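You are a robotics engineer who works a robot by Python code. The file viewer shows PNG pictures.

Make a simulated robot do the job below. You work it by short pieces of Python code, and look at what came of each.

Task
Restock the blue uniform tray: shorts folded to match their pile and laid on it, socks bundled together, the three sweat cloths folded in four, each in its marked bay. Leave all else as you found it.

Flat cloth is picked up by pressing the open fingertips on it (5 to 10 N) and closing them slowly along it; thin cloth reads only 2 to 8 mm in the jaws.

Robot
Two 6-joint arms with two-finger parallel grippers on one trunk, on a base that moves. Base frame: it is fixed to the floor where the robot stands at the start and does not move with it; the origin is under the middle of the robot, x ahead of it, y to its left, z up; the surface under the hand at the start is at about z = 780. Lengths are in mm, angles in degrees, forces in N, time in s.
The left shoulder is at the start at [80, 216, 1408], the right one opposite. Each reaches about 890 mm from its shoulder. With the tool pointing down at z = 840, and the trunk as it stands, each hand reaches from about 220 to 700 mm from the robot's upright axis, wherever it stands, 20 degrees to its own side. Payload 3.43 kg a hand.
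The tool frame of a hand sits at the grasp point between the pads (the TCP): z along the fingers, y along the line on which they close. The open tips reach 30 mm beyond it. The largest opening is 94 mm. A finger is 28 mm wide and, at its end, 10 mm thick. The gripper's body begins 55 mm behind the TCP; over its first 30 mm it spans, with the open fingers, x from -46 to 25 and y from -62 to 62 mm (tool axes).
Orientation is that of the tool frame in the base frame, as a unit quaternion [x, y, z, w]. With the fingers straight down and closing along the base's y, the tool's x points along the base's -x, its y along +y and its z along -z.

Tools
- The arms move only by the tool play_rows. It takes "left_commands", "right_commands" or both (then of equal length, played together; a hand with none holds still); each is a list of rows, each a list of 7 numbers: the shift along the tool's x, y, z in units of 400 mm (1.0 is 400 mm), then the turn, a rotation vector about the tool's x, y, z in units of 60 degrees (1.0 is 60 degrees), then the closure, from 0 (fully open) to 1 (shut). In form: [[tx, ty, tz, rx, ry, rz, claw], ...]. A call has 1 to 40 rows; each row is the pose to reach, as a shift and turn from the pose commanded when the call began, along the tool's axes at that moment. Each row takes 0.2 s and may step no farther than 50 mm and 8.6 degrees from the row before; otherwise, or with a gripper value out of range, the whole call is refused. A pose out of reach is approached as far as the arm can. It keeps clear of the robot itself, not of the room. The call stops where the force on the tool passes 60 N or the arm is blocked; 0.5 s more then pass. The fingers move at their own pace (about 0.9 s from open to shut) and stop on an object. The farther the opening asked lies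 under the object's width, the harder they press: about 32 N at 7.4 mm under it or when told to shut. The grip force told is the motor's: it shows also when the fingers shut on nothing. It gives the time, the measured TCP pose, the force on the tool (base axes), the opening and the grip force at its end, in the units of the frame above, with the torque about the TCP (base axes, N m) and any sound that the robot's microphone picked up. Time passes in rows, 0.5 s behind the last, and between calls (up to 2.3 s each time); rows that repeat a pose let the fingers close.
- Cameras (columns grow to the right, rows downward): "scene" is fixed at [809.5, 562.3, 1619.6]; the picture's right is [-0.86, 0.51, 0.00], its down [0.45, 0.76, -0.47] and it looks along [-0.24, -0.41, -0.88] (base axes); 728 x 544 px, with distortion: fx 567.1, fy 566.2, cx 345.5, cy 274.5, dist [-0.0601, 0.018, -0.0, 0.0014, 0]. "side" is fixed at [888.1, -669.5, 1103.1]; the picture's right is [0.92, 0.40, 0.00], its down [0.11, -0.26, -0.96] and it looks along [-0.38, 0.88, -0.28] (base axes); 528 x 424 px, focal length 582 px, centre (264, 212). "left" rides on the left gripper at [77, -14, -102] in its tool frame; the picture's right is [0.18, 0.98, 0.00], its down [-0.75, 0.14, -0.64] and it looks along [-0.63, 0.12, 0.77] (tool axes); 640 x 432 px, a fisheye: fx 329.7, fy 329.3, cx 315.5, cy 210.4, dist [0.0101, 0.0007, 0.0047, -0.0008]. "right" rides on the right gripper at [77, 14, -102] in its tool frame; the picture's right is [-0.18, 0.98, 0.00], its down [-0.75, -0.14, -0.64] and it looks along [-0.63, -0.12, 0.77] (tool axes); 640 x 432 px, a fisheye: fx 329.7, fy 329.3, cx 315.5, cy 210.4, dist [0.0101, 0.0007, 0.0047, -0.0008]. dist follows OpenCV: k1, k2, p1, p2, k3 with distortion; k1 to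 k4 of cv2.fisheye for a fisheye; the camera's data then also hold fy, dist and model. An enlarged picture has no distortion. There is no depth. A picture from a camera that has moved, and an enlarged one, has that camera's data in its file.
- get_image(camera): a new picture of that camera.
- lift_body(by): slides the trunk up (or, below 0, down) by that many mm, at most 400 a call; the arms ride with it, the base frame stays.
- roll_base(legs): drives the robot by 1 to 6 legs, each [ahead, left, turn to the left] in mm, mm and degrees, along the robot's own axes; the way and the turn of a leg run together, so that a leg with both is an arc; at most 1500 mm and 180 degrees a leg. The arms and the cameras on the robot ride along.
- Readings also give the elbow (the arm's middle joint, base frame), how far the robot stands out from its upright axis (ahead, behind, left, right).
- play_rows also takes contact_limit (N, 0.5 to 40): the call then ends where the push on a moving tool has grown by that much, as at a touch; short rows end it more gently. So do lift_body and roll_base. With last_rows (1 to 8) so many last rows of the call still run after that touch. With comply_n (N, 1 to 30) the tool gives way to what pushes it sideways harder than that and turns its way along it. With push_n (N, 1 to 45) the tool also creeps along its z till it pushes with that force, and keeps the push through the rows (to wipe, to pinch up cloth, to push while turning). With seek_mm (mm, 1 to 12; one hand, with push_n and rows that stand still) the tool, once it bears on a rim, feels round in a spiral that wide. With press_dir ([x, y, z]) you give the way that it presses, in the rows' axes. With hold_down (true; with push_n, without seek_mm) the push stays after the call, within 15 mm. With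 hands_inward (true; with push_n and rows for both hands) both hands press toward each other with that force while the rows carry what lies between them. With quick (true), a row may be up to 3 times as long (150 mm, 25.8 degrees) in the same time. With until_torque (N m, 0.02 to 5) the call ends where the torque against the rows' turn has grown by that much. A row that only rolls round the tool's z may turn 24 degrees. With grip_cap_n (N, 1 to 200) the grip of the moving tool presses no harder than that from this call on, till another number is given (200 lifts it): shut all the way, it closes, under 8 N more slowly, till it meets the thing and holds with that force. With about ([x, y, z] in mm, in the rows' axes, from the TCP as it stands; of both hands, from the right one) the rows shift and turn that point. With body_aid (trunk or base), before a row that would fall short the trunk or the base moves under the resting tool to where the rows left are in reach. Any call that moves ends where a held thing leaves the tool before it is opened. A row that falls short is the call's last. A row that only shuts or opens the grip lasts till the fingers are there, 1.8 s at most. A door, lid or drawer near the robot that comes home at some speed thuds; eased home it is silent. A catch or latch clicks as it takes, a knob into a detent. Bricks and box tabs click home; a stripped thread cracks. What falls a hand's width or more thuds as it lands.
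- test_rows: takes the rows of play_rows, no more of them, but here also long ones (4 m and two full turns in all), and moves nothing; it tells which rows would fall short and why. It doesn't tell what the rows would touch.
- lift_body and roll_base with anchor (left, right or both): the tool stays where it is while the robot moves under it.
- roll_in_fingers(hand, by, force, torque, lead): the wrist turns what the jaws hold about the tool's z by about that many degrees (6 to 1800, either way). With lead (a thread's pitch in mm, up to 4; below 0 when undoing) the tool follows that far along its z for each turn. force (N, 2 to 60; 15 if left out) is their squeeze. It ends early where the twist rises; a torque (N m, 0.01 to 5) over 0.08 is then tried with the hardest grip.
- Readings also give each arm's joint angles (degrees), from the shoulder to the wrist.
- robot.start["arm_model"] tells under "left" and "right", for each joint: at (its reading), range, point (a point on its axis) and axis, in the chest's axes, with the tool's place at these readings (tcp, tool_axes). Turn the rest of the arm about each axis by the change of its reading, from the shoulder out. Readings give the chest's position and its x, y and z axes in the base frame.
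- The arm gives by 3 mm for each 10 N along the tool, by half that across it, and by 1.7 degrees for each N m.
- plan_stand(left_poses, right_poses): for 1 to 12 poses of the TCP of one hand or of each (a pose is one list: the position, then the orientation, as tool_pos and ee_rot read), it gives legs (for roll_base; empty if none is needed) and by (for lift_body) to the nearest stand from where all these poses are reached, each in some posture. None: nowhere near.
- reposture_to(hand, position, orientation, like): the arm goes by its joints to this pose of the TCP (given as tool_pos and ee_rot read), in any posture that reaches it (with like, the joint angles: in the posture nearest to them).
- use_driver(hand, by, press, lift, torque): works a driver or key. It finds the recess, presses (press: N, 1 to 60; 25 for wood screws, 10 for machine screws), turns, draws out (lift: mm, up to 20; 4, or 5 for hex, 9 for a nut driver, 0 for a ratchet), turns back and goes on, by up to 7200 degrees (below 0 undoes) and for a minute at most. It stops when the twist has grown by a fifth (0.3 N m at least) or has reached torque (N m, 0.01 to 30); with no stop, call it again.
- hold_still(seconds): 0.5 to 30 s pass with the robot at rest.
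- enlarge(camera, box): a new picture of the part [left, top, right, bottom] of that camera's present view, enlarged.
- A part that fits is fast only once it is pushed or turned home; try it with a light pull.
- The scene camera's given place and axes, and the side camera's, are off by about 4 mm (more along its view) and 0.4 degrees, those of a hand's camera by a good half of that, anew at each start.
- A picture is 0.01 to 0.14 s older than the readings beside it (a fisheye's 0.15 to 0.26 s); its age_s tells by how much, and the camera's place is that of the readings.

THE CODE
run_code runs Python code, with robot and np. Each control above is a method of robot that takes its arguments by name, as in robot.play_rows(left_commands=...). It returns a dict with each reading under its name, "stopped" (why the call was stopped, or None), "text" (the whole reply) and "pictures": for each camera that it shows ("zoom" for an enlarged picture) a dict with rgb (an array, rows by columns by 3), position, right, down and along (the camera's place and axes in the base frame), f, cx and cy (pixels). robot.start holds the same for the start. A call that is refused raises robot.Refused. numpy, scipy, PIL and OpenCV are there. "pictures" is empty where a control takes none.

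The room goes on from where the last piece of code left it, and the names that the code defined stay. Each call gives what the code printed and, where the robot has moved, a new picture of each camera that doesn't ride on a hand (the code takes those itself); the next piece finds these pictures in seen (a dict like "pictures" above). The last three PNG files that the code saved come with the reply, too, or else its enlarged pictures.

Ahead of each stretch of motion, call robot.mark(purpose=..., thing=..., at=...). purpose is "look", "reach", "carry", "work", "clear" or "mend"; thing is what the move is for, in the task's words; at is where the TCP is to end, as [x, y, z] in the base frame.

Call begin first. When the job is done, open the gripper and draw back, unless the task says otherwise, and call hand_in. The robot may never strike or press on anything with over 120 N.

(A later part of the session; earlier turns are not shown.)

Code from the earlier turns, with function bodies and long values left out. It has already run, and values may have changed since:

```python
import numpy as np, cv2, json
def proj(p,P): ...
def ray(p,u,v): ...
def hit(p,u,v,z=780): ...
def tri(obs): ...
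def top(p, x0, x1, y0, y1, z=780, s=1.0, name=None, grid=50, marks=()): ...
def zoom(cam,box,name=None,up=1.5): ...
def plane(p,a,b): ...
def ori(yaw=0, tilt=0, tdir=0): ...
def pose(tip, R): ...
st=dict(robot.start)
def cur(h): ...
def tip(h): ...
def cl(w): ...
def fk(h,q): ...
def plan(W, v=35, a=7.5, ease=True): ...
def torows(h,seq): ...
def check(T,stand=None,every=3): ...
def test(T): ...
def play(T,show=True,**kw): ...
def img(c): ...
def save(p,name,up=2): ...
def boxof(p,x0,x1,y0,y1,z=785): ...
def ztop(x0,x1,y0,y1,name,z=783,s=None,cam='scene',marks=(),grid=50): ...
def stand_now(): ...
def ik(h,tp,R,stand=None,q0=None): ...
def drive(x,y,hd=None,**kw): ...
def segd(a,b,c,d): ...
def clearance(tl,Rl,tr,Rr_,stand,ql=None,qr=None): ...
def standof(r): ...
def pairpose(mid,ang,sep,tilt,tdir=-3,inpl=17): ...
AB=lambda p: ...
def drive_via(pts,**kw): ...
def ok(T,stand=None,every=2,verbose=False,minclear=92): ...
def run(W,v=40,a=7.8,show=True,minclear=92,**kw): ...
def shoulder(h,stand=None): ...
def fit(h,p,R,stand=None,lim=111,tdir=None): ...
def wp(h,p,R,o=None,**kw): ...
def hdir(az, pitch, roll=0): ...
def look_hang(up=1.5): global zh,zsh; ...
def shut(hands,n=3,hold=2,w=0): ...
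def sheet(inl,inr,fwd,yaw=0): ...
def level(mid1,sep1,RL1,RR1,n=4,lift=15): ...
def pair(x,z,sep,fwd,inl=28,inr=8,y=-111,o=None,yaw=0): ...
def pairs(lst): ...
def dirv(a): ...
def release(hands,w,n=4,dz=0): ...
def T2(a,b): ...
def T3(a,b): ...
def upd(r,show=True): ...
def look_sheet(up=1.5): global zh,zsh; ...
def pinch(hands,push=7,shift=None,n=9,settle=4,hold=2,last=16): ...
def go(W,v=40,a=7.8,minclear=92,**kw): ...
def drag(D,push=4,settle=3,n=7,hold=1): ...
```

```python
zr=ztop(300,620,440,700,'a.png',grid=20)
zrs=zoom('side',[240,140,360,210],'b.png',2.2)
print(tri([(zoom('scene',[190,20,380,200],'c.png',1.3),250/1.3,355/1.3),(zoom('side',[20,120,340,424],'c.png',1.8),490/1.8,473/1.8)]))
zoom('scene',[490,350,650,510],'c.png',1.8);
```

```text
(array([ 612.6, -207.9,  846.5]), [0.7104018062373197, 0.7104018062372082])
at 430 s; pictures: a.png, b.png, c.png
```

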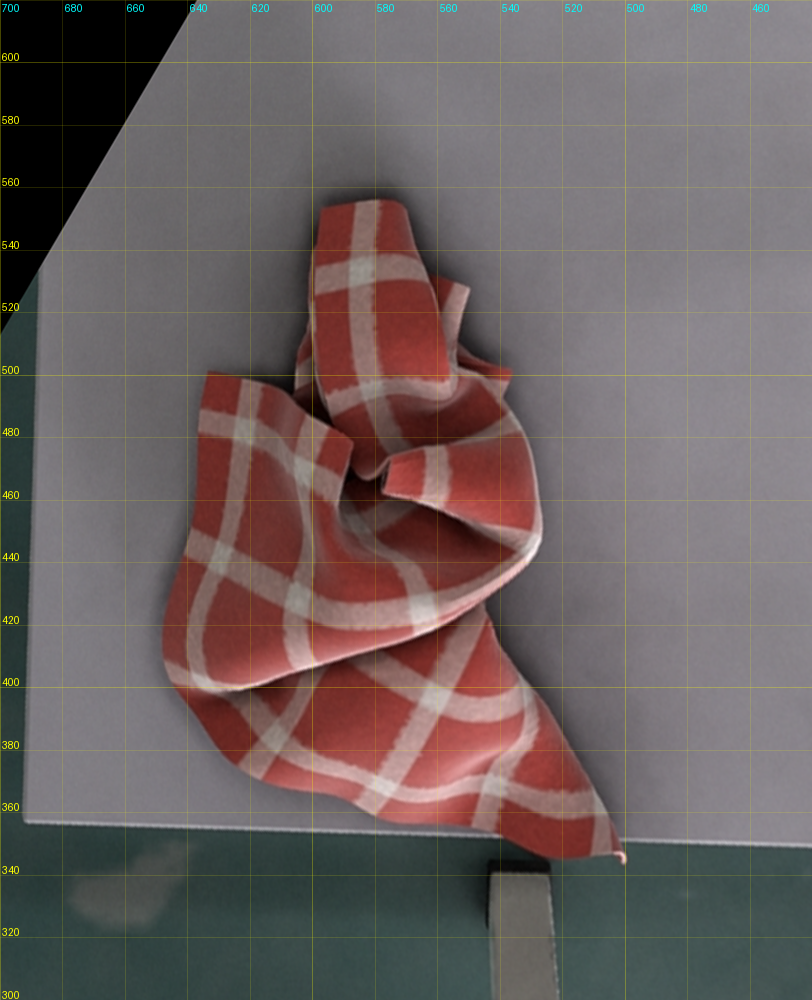

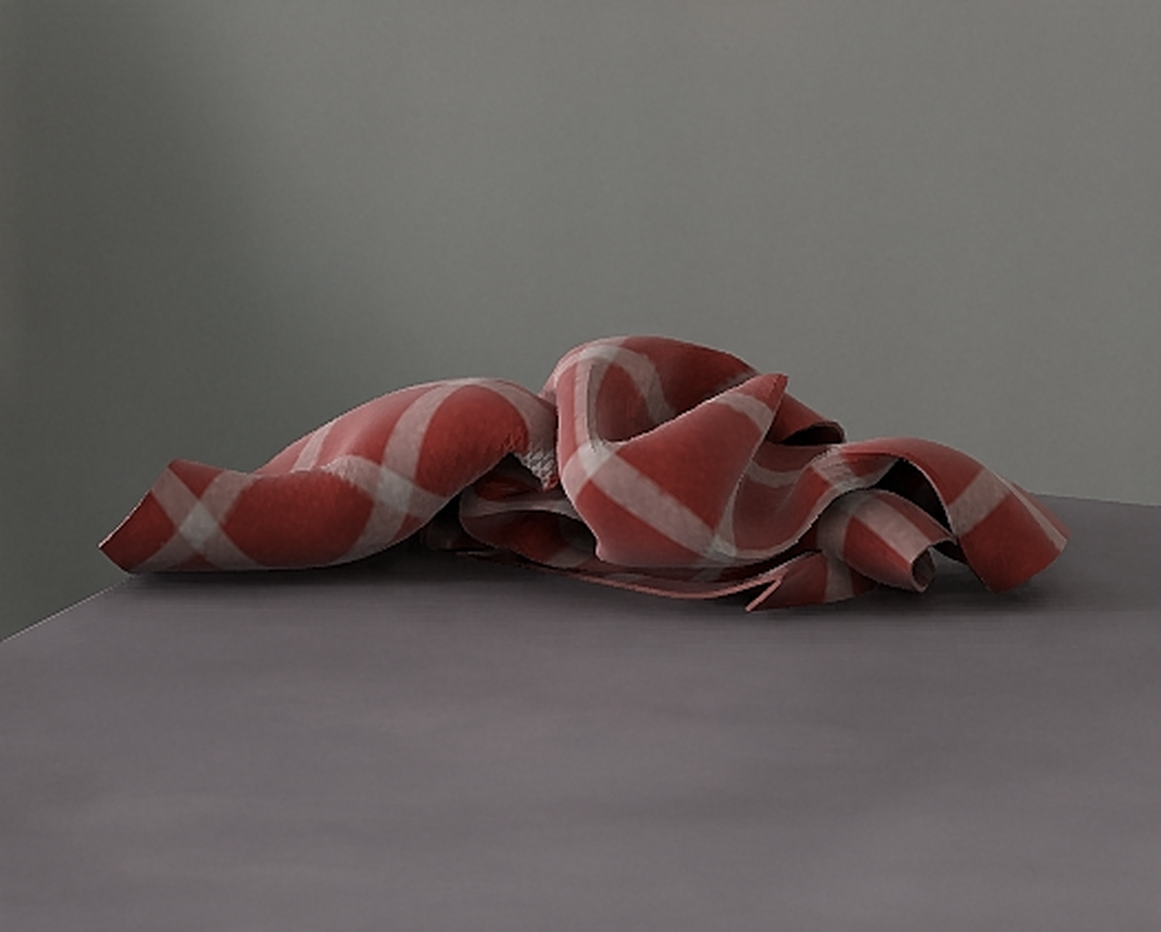

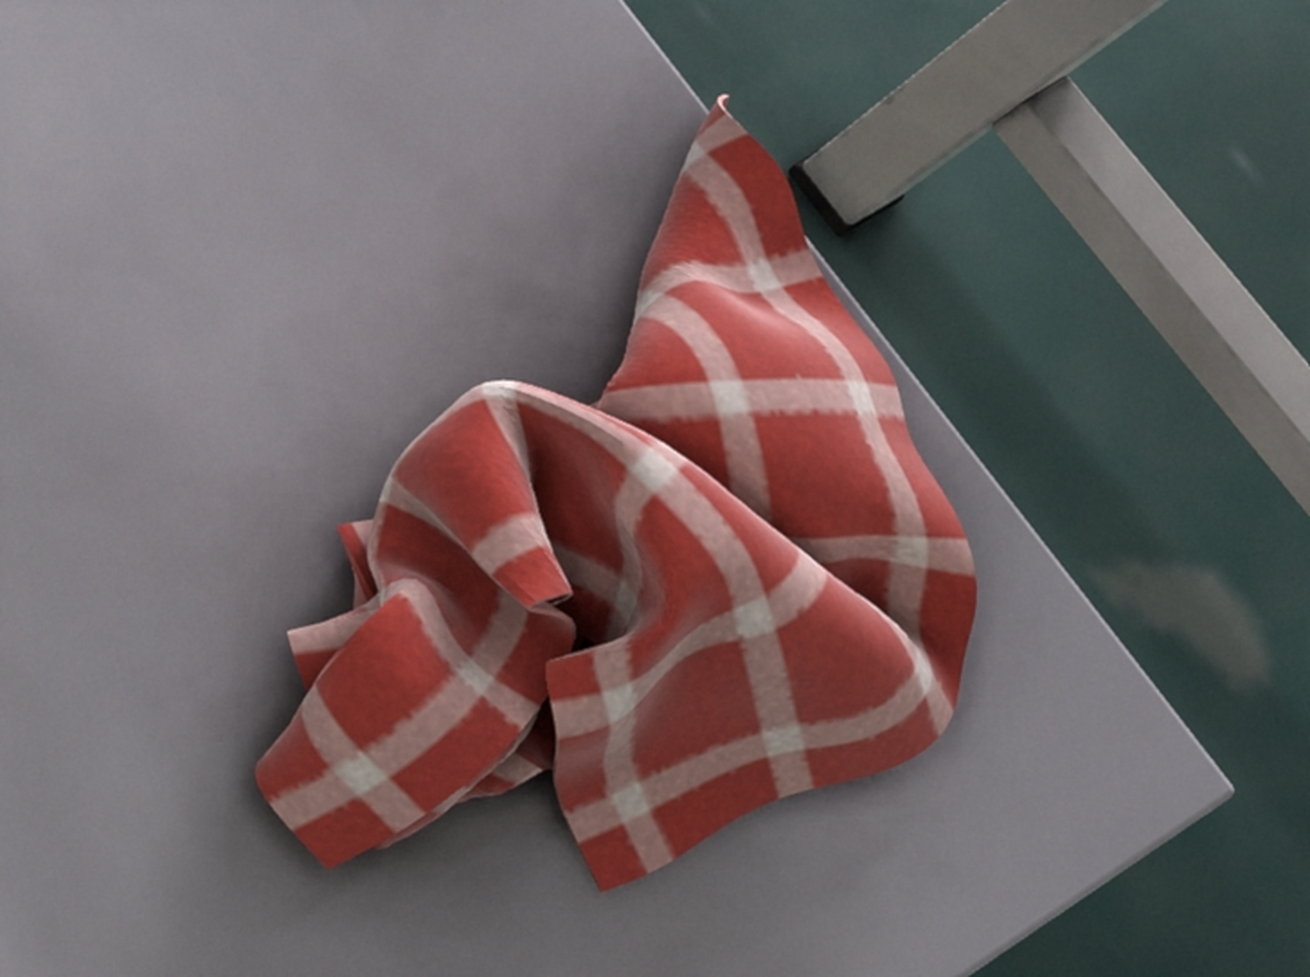

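```python
robot.mark(purpose='carry',thing='green sweat cloth',at=[450,-545,992])
W={'right':[wp('right',(490,-370,975),ori(-2,10,-3)),wp('right',(452,-545,965),ori(-3,14,-3))],
   'left':[wp('left',(460,350,995),ori(5,16,35),42),wp('left',(445,490,1000),ori(35,16,52),42)]}
for h in W:
    for w in W[h]: print(h,w[0],w[1].apply([0,0,1]).round(2),ik(h,w[0],w[1])[0].round(0))
r=go(W,v=30)
pr=img('right'); save(pr,'a.png',1.5); pl=img('left'); save(pl,'b.png',1.5)
```

```text
right (490, -370, 975) [ 0.2 -0.  -1. ] [  7.  -9.   0. 118.   1. -99.  -5.]
right (452, -545, 965) [ 0.2 -0.  -1. ] [ 41.  -6.   0. 112.   9. -96. -37.]
left (460, 350, 995) [ 0.2  0.2 -1. ] [ 42.  -4.   0. 116.   2. -96. -36.]
left (445, 490, 1000) [ 0.2  0.2 -1. ] [ 55.  11.   0.  99.   1. -94. -19.]
t 434.7 stopped: None | base [79.3, -112.3, -0.7] chest z 1501.4
   left tip [ 446.   490.5 1000.7] F [1.3, 1.0, -0.3] w 40.4 g 0.0 q [55.1, 11.0, 0.0, 99.1, 0.6, -94.3, -19.8]
   right tip [ 450.2 -544.2  963.9] F [-1.7, -0.9, 0.4] w 6.0 g 31.8 q [41.7, -6.0, 0.0, 112.5, 9.0, -95.5, -37.4]
at 437 s; pictures: scene, side, a.png, b.png
```

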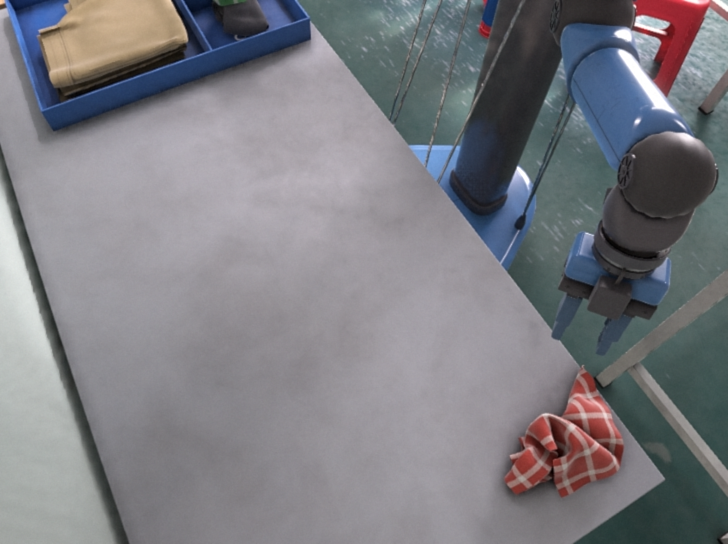

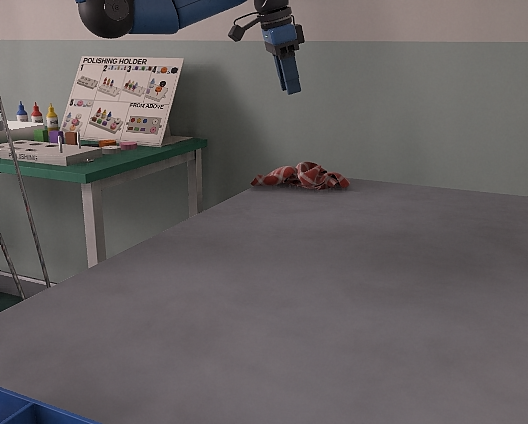

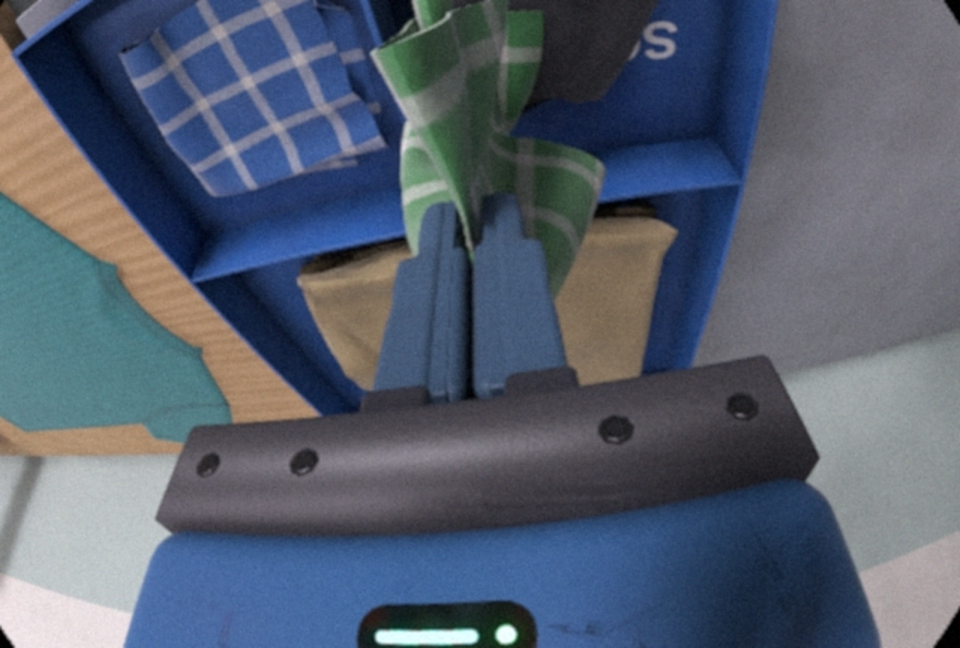

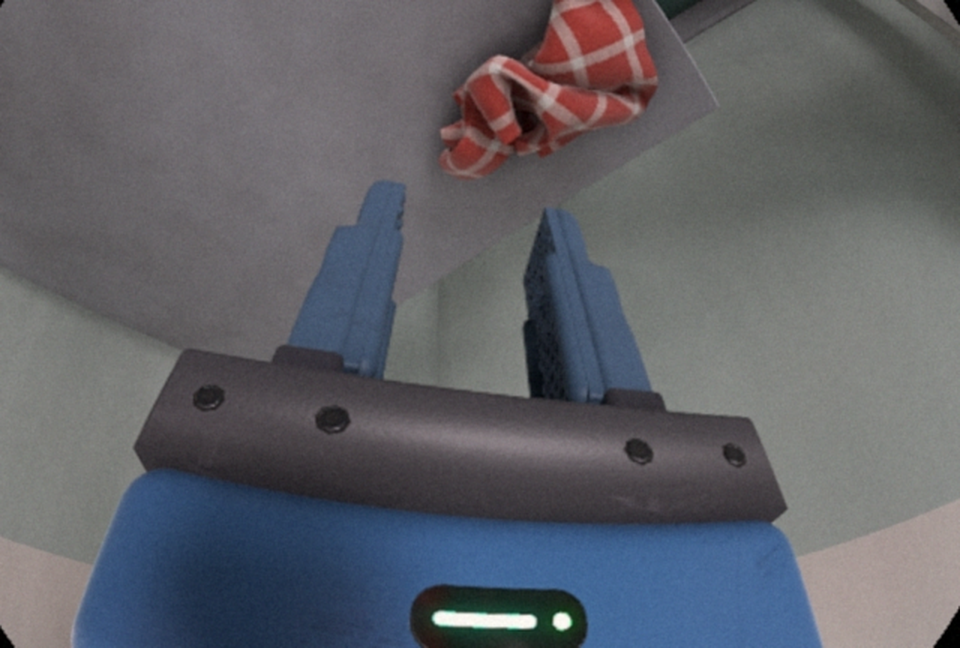

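```python
print(stand_now())
pr=img('right'); top(pr,330,580,-810,-560,z=797,s=3.6,name='a.png',grid=50)
zl1=zoom('left',[270,0,470,140],'c.png',1.5)
lay=[((450,-585,948),ori(-3,14,-3)),((448,-630,918),ori(-3,13,15)),((446,-685,869),ori(-3,13,48)),((444,-722,828),ori(-3,16,76)),((443,-731,815),ori(-3,18,87))]
for zc in (1420,1380,1350):
    s=list(stand_now()); s[-1]=zc; q=np.array(st['right_joint angles']); print(zc)
    for p,R in [(tip('right'),cur('right')[1])]+lay:
        q,e,_=ik('right',p,R,tuple(s),q); print('  ',p,q.round(0),round(e,1))
    for p in ((492,625,781),(548,592,781),(350,510,790)):
        q,e,_=ik('left',p,ori(-45),tuple(s),np.array(st['left_joint angles'])); print('  L',p,q.round(0),round(e,1))
```

```text
(82.9, -113.9, np.float64(-0.6073732504176257), 1501.4)
1420
   [ 450.2 -544.2  963.9] [  42.   -2.    0.  124.   10. -110.  -35.] 0.0
   (450, -585, 948) [  47.    1.    0.  117.   10. -108.  -40.] 0.0
   (448, -630, 918) [  52.    7.    0.  104.   13. -106.  -46.] 0.0
   (446, -685, 869) [  57.   18.    0.   81.   13. -102.  -52.] 0.0
   (444, -722, 828) [ 59.  31.   0.  53.  11. -95. -57.] 0.0
   (443, -731, 815) [ 59.  38.   0.  37.  10. -90. -58.] 0.0
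  L (492, 625, 781) [  59.   50.    0.   13.   -0.  -58. -103.] 47.5
  L (548, 592, 781) [ 53.  50.   0.  12.  -0. -58. -97.] 51.2
  L (350, 510, 790) [  66.   16.    0.   71.   -0.  -86. -111.] 0.0
1380
   [ 450.2 -544.2  963.9] [  42.   -0.    0.  128.   10. -115.  -34.] 10.9
   (450, -585, 948) [  47.    4.    0.  121.   11. -115.  -39.] 0.2
   (448, -630, 918) [  52.    9.    0.  109.   13. -113.  -44.] 0.0
   (446, -685, 869) [  57.   19.    0.   87.   13. -109.  -51.] 0.0
   (444, -722, 828) [  59.   29.    0.   62.   11. -103.  -55.] 0.0
   (443, -731, 815) [  59.   35.    0.   51.   10. -100.  -56.] 0.0
  L (492, 625, 781) [  59.   53.    0.   12.   -0.  -63. -103.] 28.7
  L (548, 592, 781) [ 53.  53.   0.  12.  -0. -63. -97.] 32.5
  L (350, 510, 790) [  66.   15.    0.   79.   -0.  -94. -111.] 0.0
1350
   [ 450.2 -544.2  963.9] [  41.   -0.    0.  131.   10. -115.  -33.] 31.3
   (450, -585, 948) [  46.    4.    0.  124.   11. -115.  -38.] 20.6
   (448, -630, 918) [  52.   10.    0.  112.   14. -115.  -43.] 12.0
   (446, -685, 869) [  57.   20.    0.   91.   14. -113.  -49.] 0.0
   (444, -722, 828) [  59.   29.    0.   68.   12. -108.  -54.] 0.0
   (443, -731, 815) [  59.   33.    0.   58.   10. -106.  -55.] 0.0
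  L (492, 625, 781) [  59.   56.    0.   12.   -0.  -66. -103.] 15.8
  L (548, 592, 781) [ 53.  56.   0.  12.  -0. -66. -97.] 19.6
  L (350, 510, 790) [  66.   15.    0.   84.   -0.  -99. -111.] 0.0
at 441 s; pictures: a.png, c.png
```

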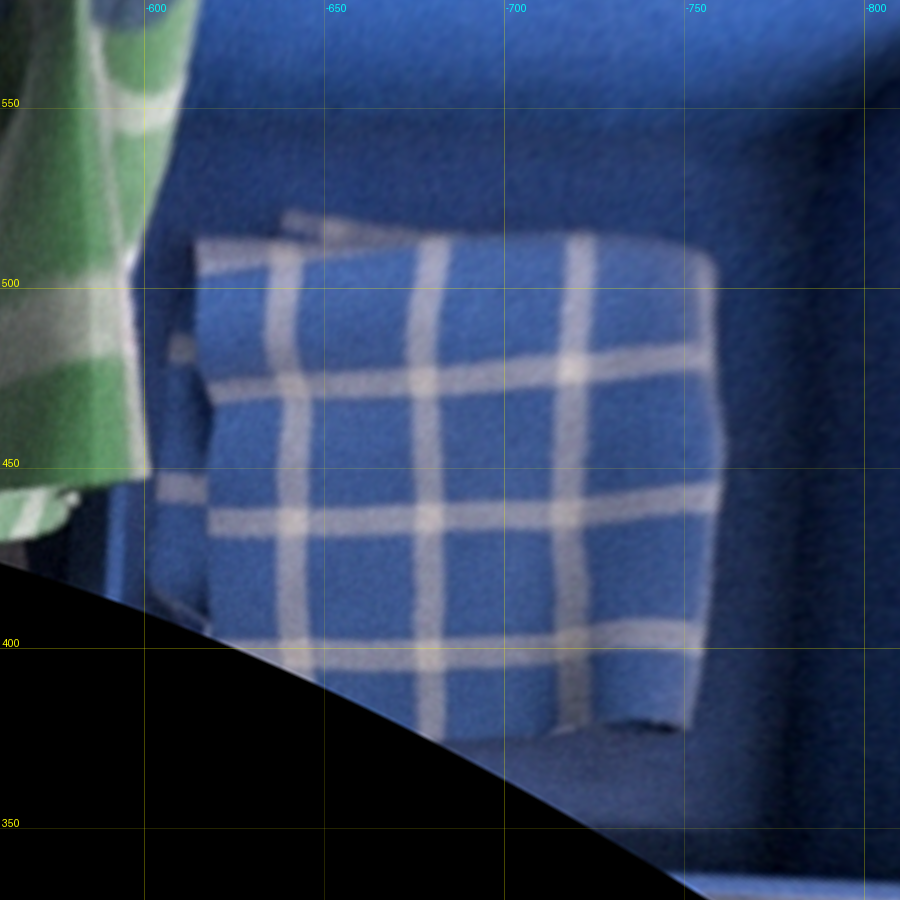

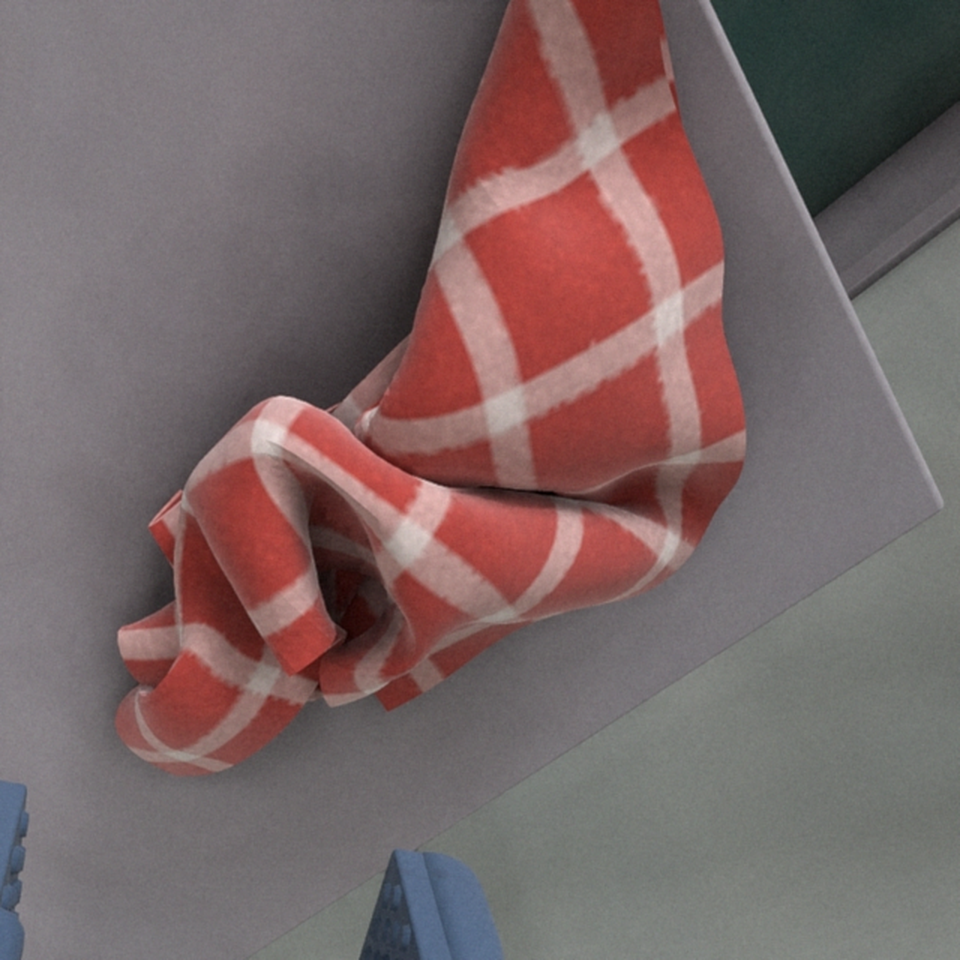

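```python
r=robot.lift_body(by=-81,anchor='right'); upd(r)
robot.mark(purpose='carry',thing='green sweat cloth',at=[443,-740,844])
r=go({'right':[wp('right',p,R,lim=112) for p,R in lay[:3]]+[wp('right',(444,-720,830),lay[3][1],lim=112),wp('right',(443,-729,816),lay[4][1],lim=112)]},v=20)
pr=img('right'); save(pr,'a.png',1.5); top(pr,330,580,-810,-560,z=803,s=3.6,name='b.png',grid=50)
```

```text
t 445.8 stopped: None | base [79.3, -112.3, -0.7] chest z 1420.9
   left tip [445.7 490.8 919.5] F [1.9, 1.8, 0.6] w 40.4 g 0.1 q [55.2, 10.9, 0.0, 99.1, 0.6, -94.1, -19.9]
   right tip [ 451.2 -544.   964.3] F [-1.5, -0.3, 0.0] w 6.0 g 32.1 q [41.6, -2.0, 0.0, 123.6, 9.6, -110.2, -34.8]
t 450.3 stopped: None | base [79.3, -112.3, -0.7] chest z 1420.9
   left tip [445.5 490.9 919. ] F [1.0, 1.1, 0.9] w 40.4 g 0.1 q [55.2, 10.9, 0.0, 99.0, 0.6, -94.1, -19.9]
   right tip [ 442.2 -729.2  815.8] F [-1.0, -3.3, 1.4] w 6.0 g 32.1 q [58.9, 37.5, 0.0, 37.6, 9.9, -90.4, -57.5]
at 451 s; pictures: scene, side, a.png, b.png
```

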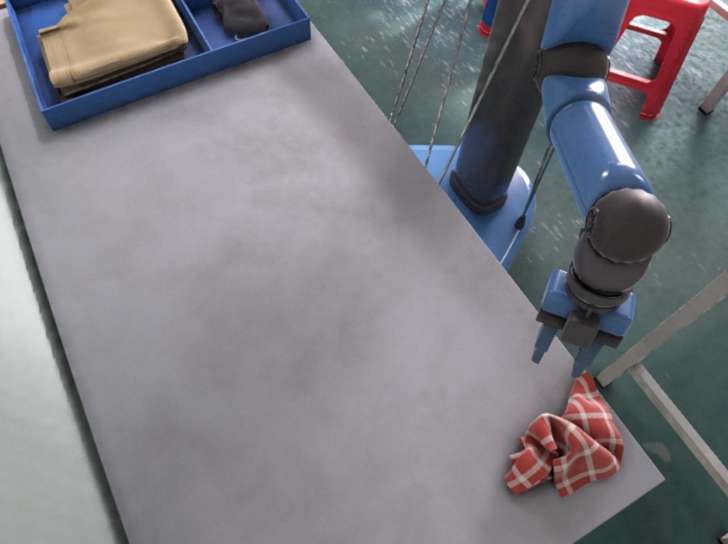

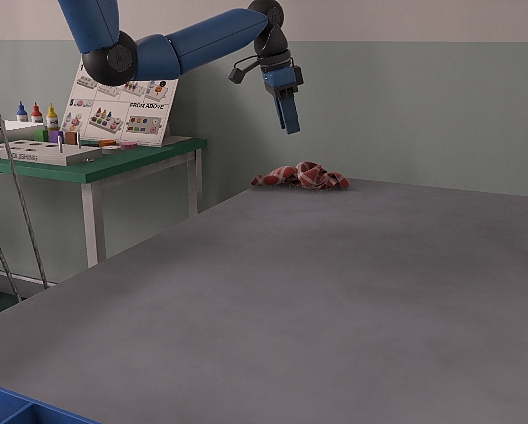

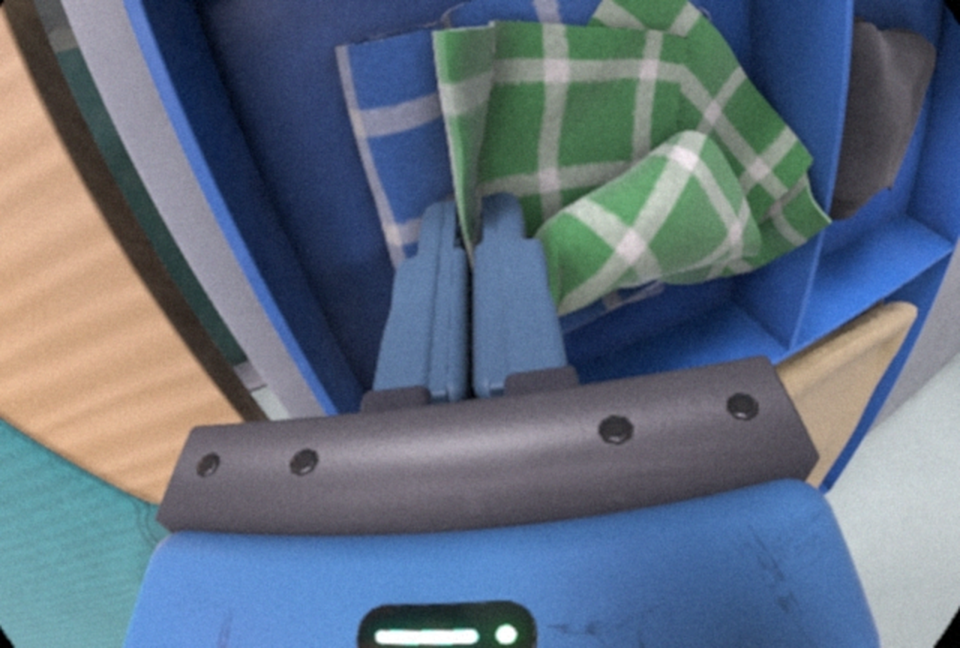

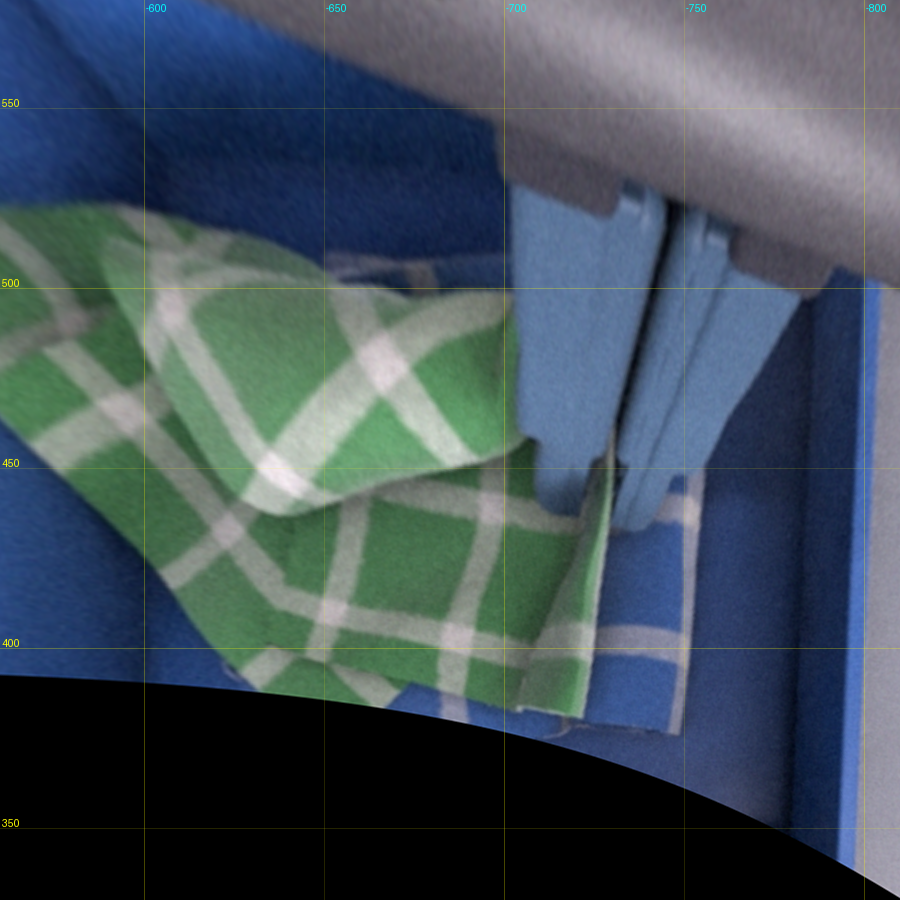

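```python
zoom('right',[270,0,580,230],'a.png',1.6)
zoom('scene',[180,0,320,60],'b.png',1.5);
zoom('side',[0,330,140,424],'c.png',1.2);
```

```text
at 457 s; pictures: a.png, b.png, c.png
```

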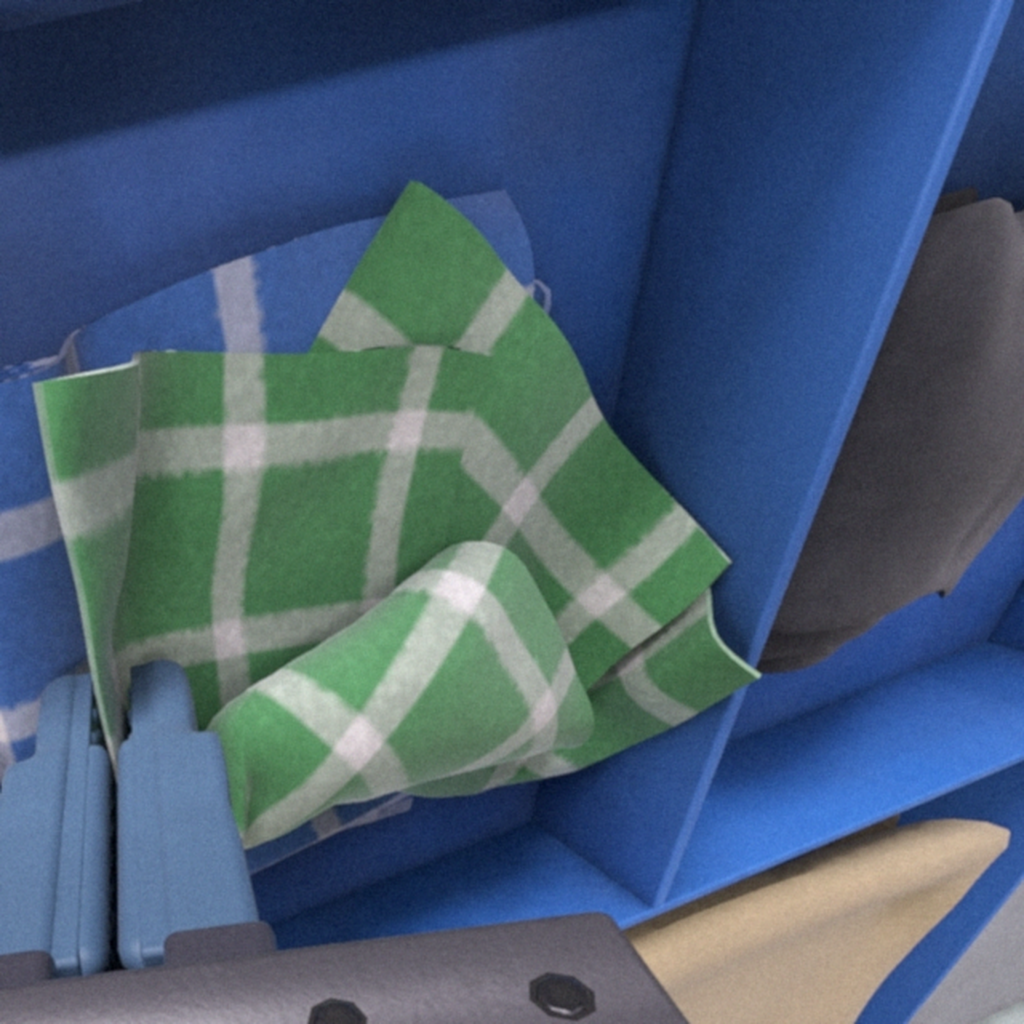

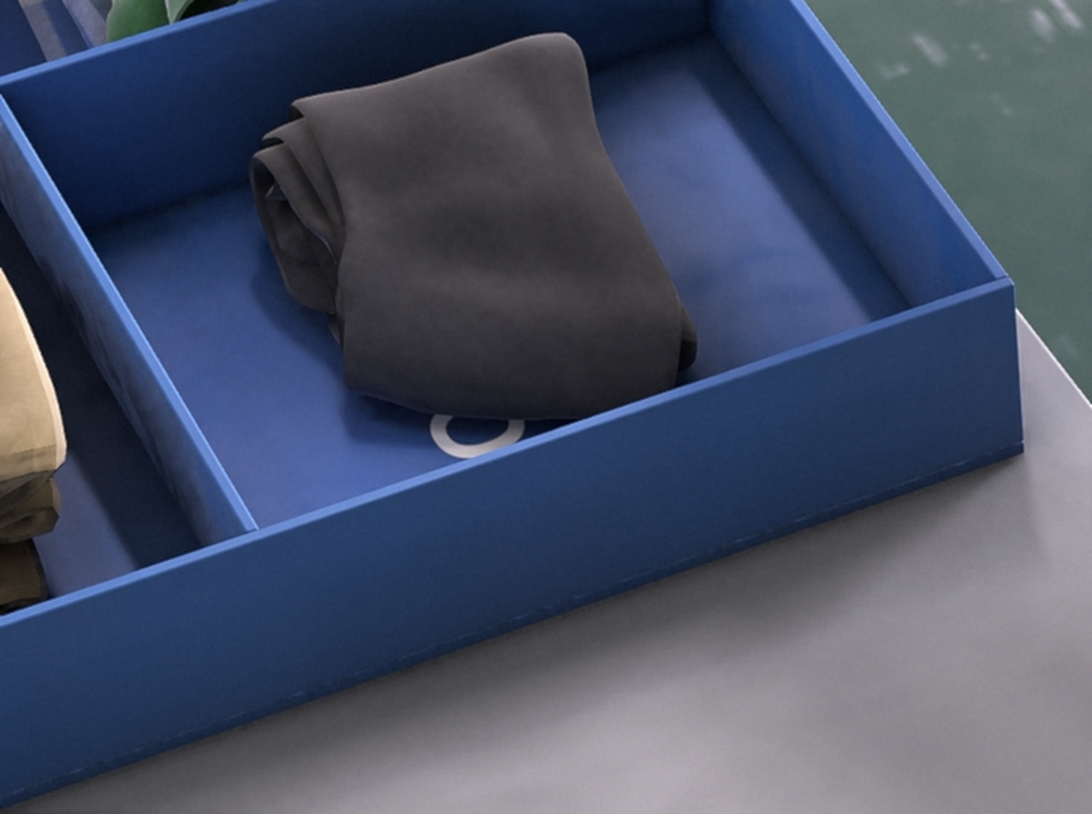

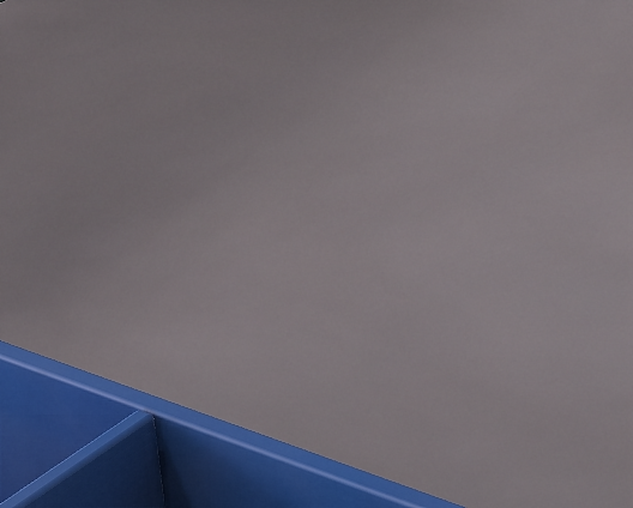

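```python
zg=zoom('right',[270,0,580,230],'a.png',1.6)
for nm,(u,v),z in [('inner ridge end',(415,180),800),('c1',(730,560),825),('c2',(760,677),839),('outer ridge end',(38,385),835),('outer corner',(490,355),803),('flip tip',(480,545),825)]:
    print(nm,hit(zg,u/1.6,v/1.6,z).round(0))
top(zg,330,580,-810,-560,z=801,s=3.8,name='a.png',grid=50)
zoom('right',[120,0,400,260],'b.png',1.4);
```

```text
inner ridge end [ 371. -650.  800.]
c1 [ 454. -585.  825.]
c2 [ 478. -584.  839.]
outer ridge end [ 378. -730.  835.]
outer corner [ 401. -635.  803.]
flip tip [ 428. -652.  825.]
at 462 s; pictures: a.png, b.png
```

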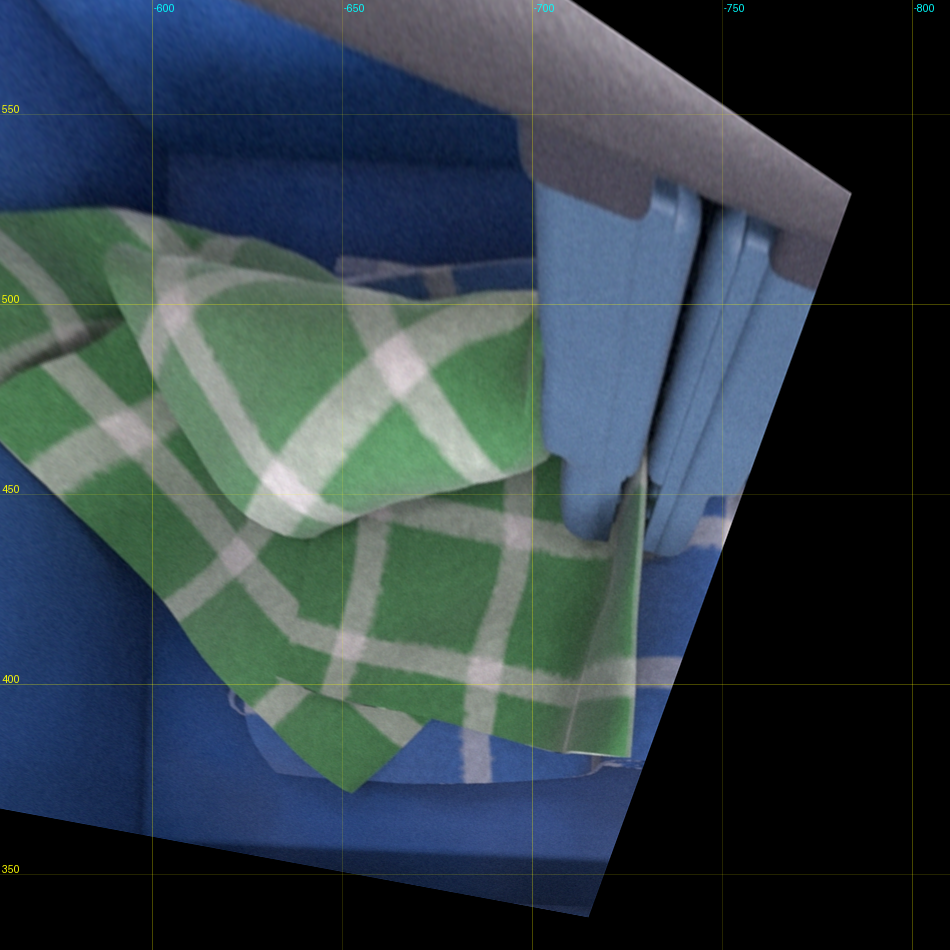

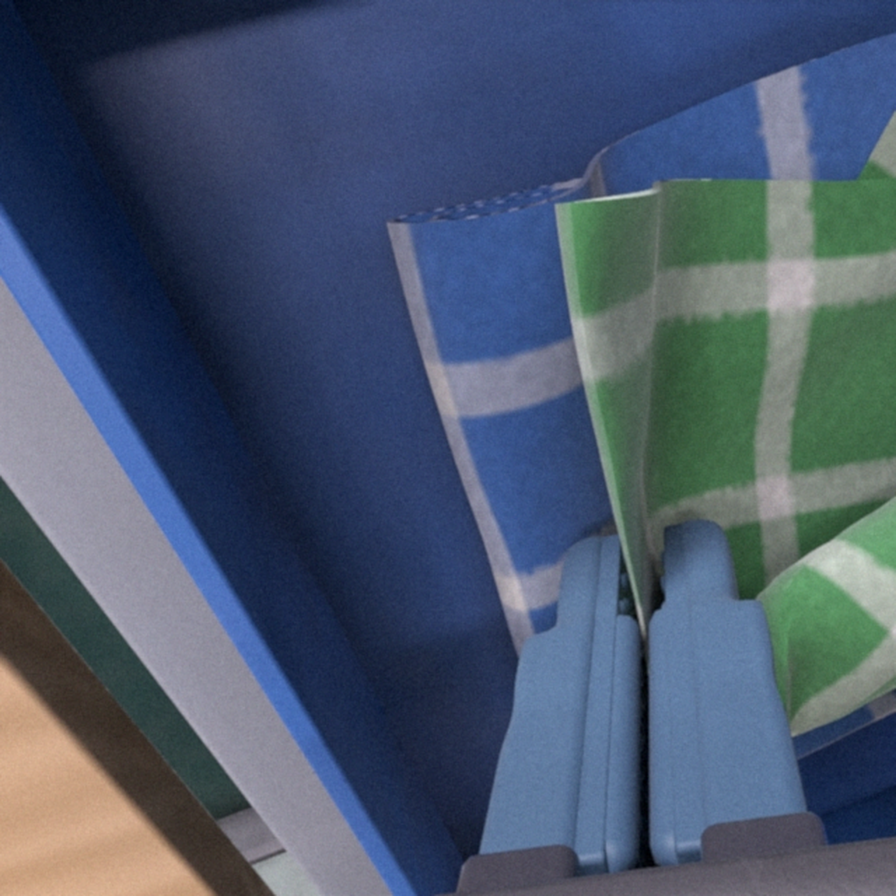

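```python
robot.mark(purpose='mend',thing='green sweat cloth',at=[450,-660,1060])
r=go({'right':[wp('right',(444,-716,850),ori(-3,15,70),lim=112),wp('right',(447,-680,905),ori(-3,13,30),lim=112),wp('right',(452,-655,955),ori(-3,16,-20),lim=112)]},v=22,show=False)
r=robot.lift_body(by=81); upd(r)
pr=img('right'); save(pr,'a.png',1.5)
```

```text
t 467.0 stopped: None | base [79.3, -112.3, -0.7] chest z 1501.7
   left tip [446.1 490.1 999.9] F [1.7, -1.4, 0.2] w 40.4 g 0.0 q [55.1, 10.9, 0.0, 99.1, 0.6, -94.2, -19.8]
   right tip [ 451.9 -654.4 1035.4] F [-6.6, 74.5, -30.6] w 5.8 g 32.3 q [52.5, 7.2, 0.0, 110.4, 9.6, -104.1, -47.3]
at 468 s; pictures: scene, side, a.png
```

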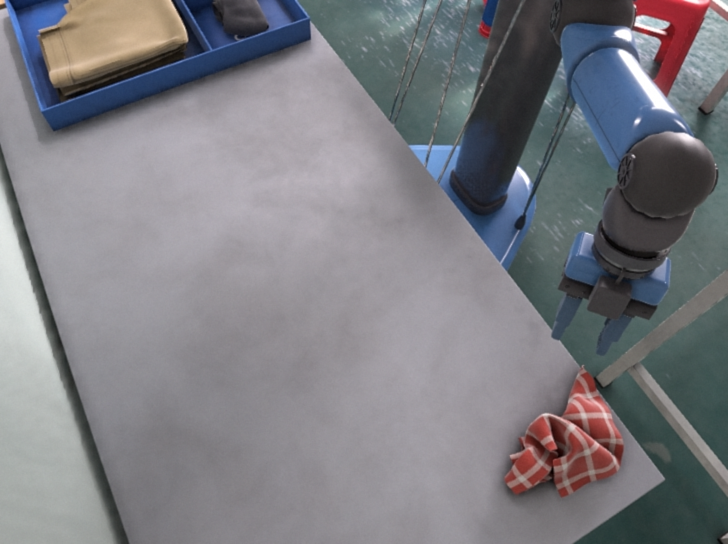

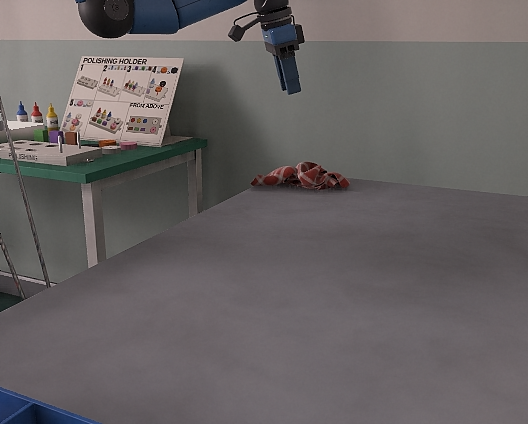

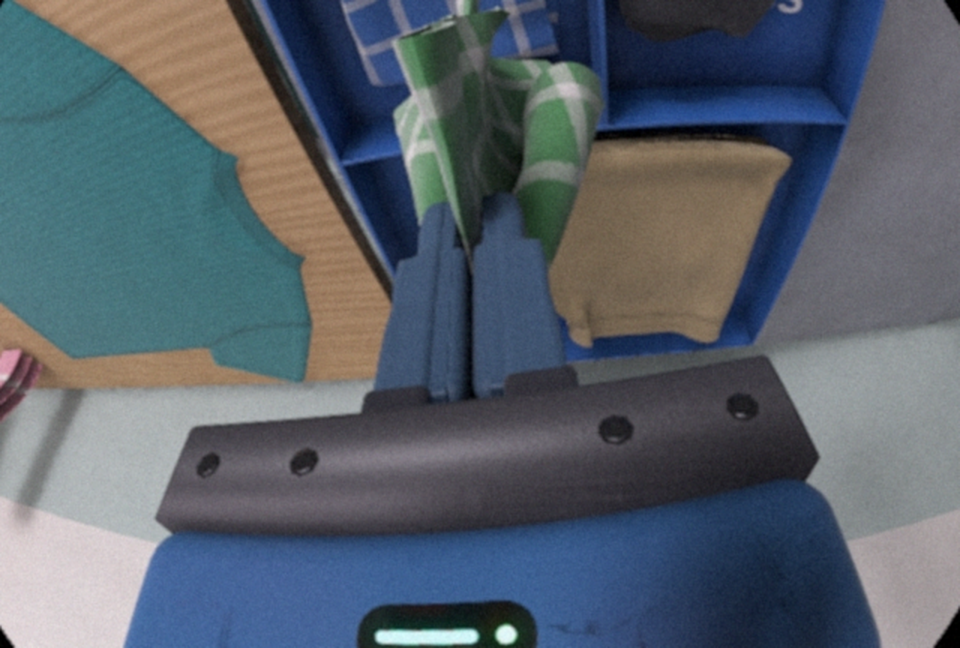

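```python
print(r['text'])
r2=robot.hold_still(seconds=0.5); upd(r2); print(r2['text'])
```

```text
time_s: 467.0
left_tool_pos: [441.1, 483.6, 1028.8]
left_ee_rot: [-0.294, 0.946, 0.079, 0.112]
left_ft_force: [1.7, -1.4, 0.2]
left_torque: [0.23, 0.19, -0.08]
left_width: 40.4
left_grip_force: 0.0
left_joint angles: [55.1, 10.9, 0.0, 99.1, 0.6, -94.2, -19.8]
left_elbow: [226.0, 186.0, 1153.0]
right_tool_pos: [443.9, -651.9, 1064.2]
right_ee_rot: [0.021, 0.99, -0.04, 0.135]
right_ft_force: [-6.6, 74.5, -30.6]
right_torque: [-6.03, -1.85, -2.38]
right_width: 5.8
right_grip_force: 32.3
right_joint angles: [52.5, 7.2, 0.0, 110.4, 9.6, -104.1, -47.3]
right_elbow: [210.0, -396.0, 1147.0]
trunk travel left (down, up): [-833.0, 7.0]
robot x, y, heading: [79.3, -112.3, -0.7]
stands out: [400.0, 380.0, 640.0, 580.0]
chest position: [83.2, -113.7, 1501.7]
chest axes: [[0.9999, -0.0105, -0.0003], [0.0105, 0.9999, -0.0001], [0.0003, 0.0001, 1.0]]
t 471.7 stopped: None | base [79.3, -112.3, -0.7] chest z 1501.7
   left tip [ 446.1  490.2 1000.6] F [1.5, -0.6, 1.0] w 40.4 g 0.0 q [55.1, 10.9, 0.0, 99.1, 0.6, -94.2, -19.8]
   right tip [ 451.9 -654.7 1035.9] F [0.5, -0.7, 0.0] w 6.0 g 33.8 q [52.1, 7.2, 0.0, 110.6, 8.8, -104.1, -46.7]
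time_s: 471.7
left_tool_pos: [441.1, 483.7, 1029.5]
left_ee_rot: [-0.294, 0.946, 0.079, 0.112]
left_ft_force: [1.5, -0.6, 1.0]
left_mean force: [1.5, -0.62, 0.89]
left_torque: [0.09, 0.22, -0.08]
left_width: 40.4
left_grip_force: 0.0
left_joint angles: [55.1, 10.9, 0.0, 99.1, 0.6, -94.2, -19.8]
left_elbow: [226.0, 186.0, 1153.0]
right_tool_pos: [444.2, -651.9, 1064.8]
right_ee_rot: [0.024, 0.99, -0.044, 0.131]
right_ft_force: [0.5, -0.7, 0.0]
right_mean force: [-0.94, -0.79, 0.2]
right_torque: [-0.16, 0.12, -0.13]
right_width: 6.0
right_grip_force: 33.8
right_joint angles: [52.1, 7.2, 0.0, 110.6, 8.8, -104.1, -46.7]
right_elbow: [210.0, -396.0, 1147.0]
trunk travel left (down, up): [-833.0, 7.0]
robot x, y, heading: [79.3, -112.3, -0.7]
stands out: [400.0, 380.0, 640.0, 580.0]
chest position: [83.0, -113.7, 1501.7]
chest axes: [[0.9999, -0.0105, -0.0001], [0.0105, 0.9999, 0.0], [0.0001, 0.0, 1.0]]
at 472 s; pictures: scene, side
```

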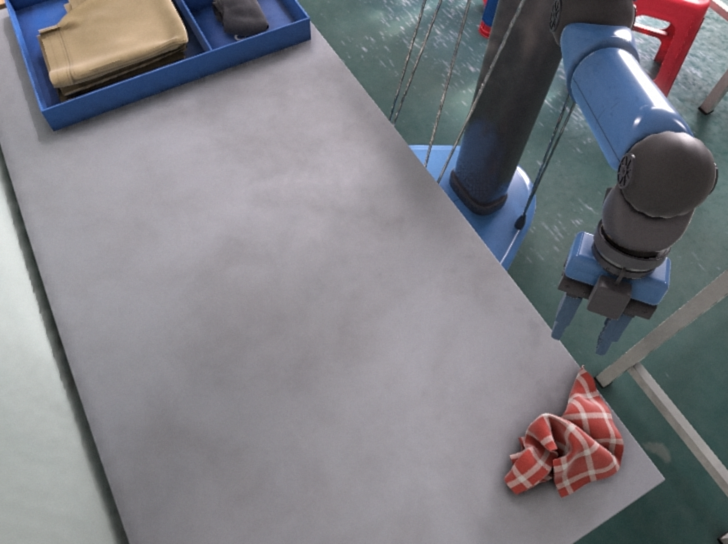

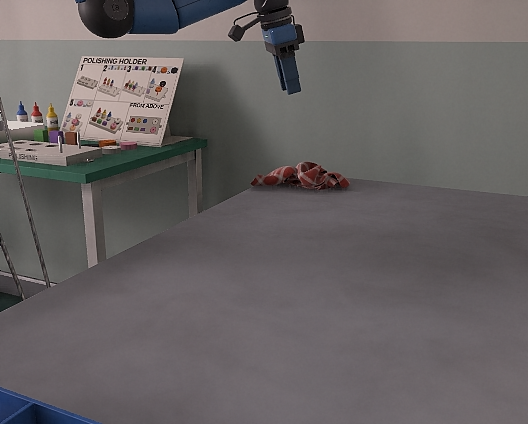

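```python
zoom('right',[200,0,460,200],'a.png',1.5); zoom('scene',[150,0,330,80],'b.png',1.3);
```

```text
at 477 s; pictures: a.png, b.png
```

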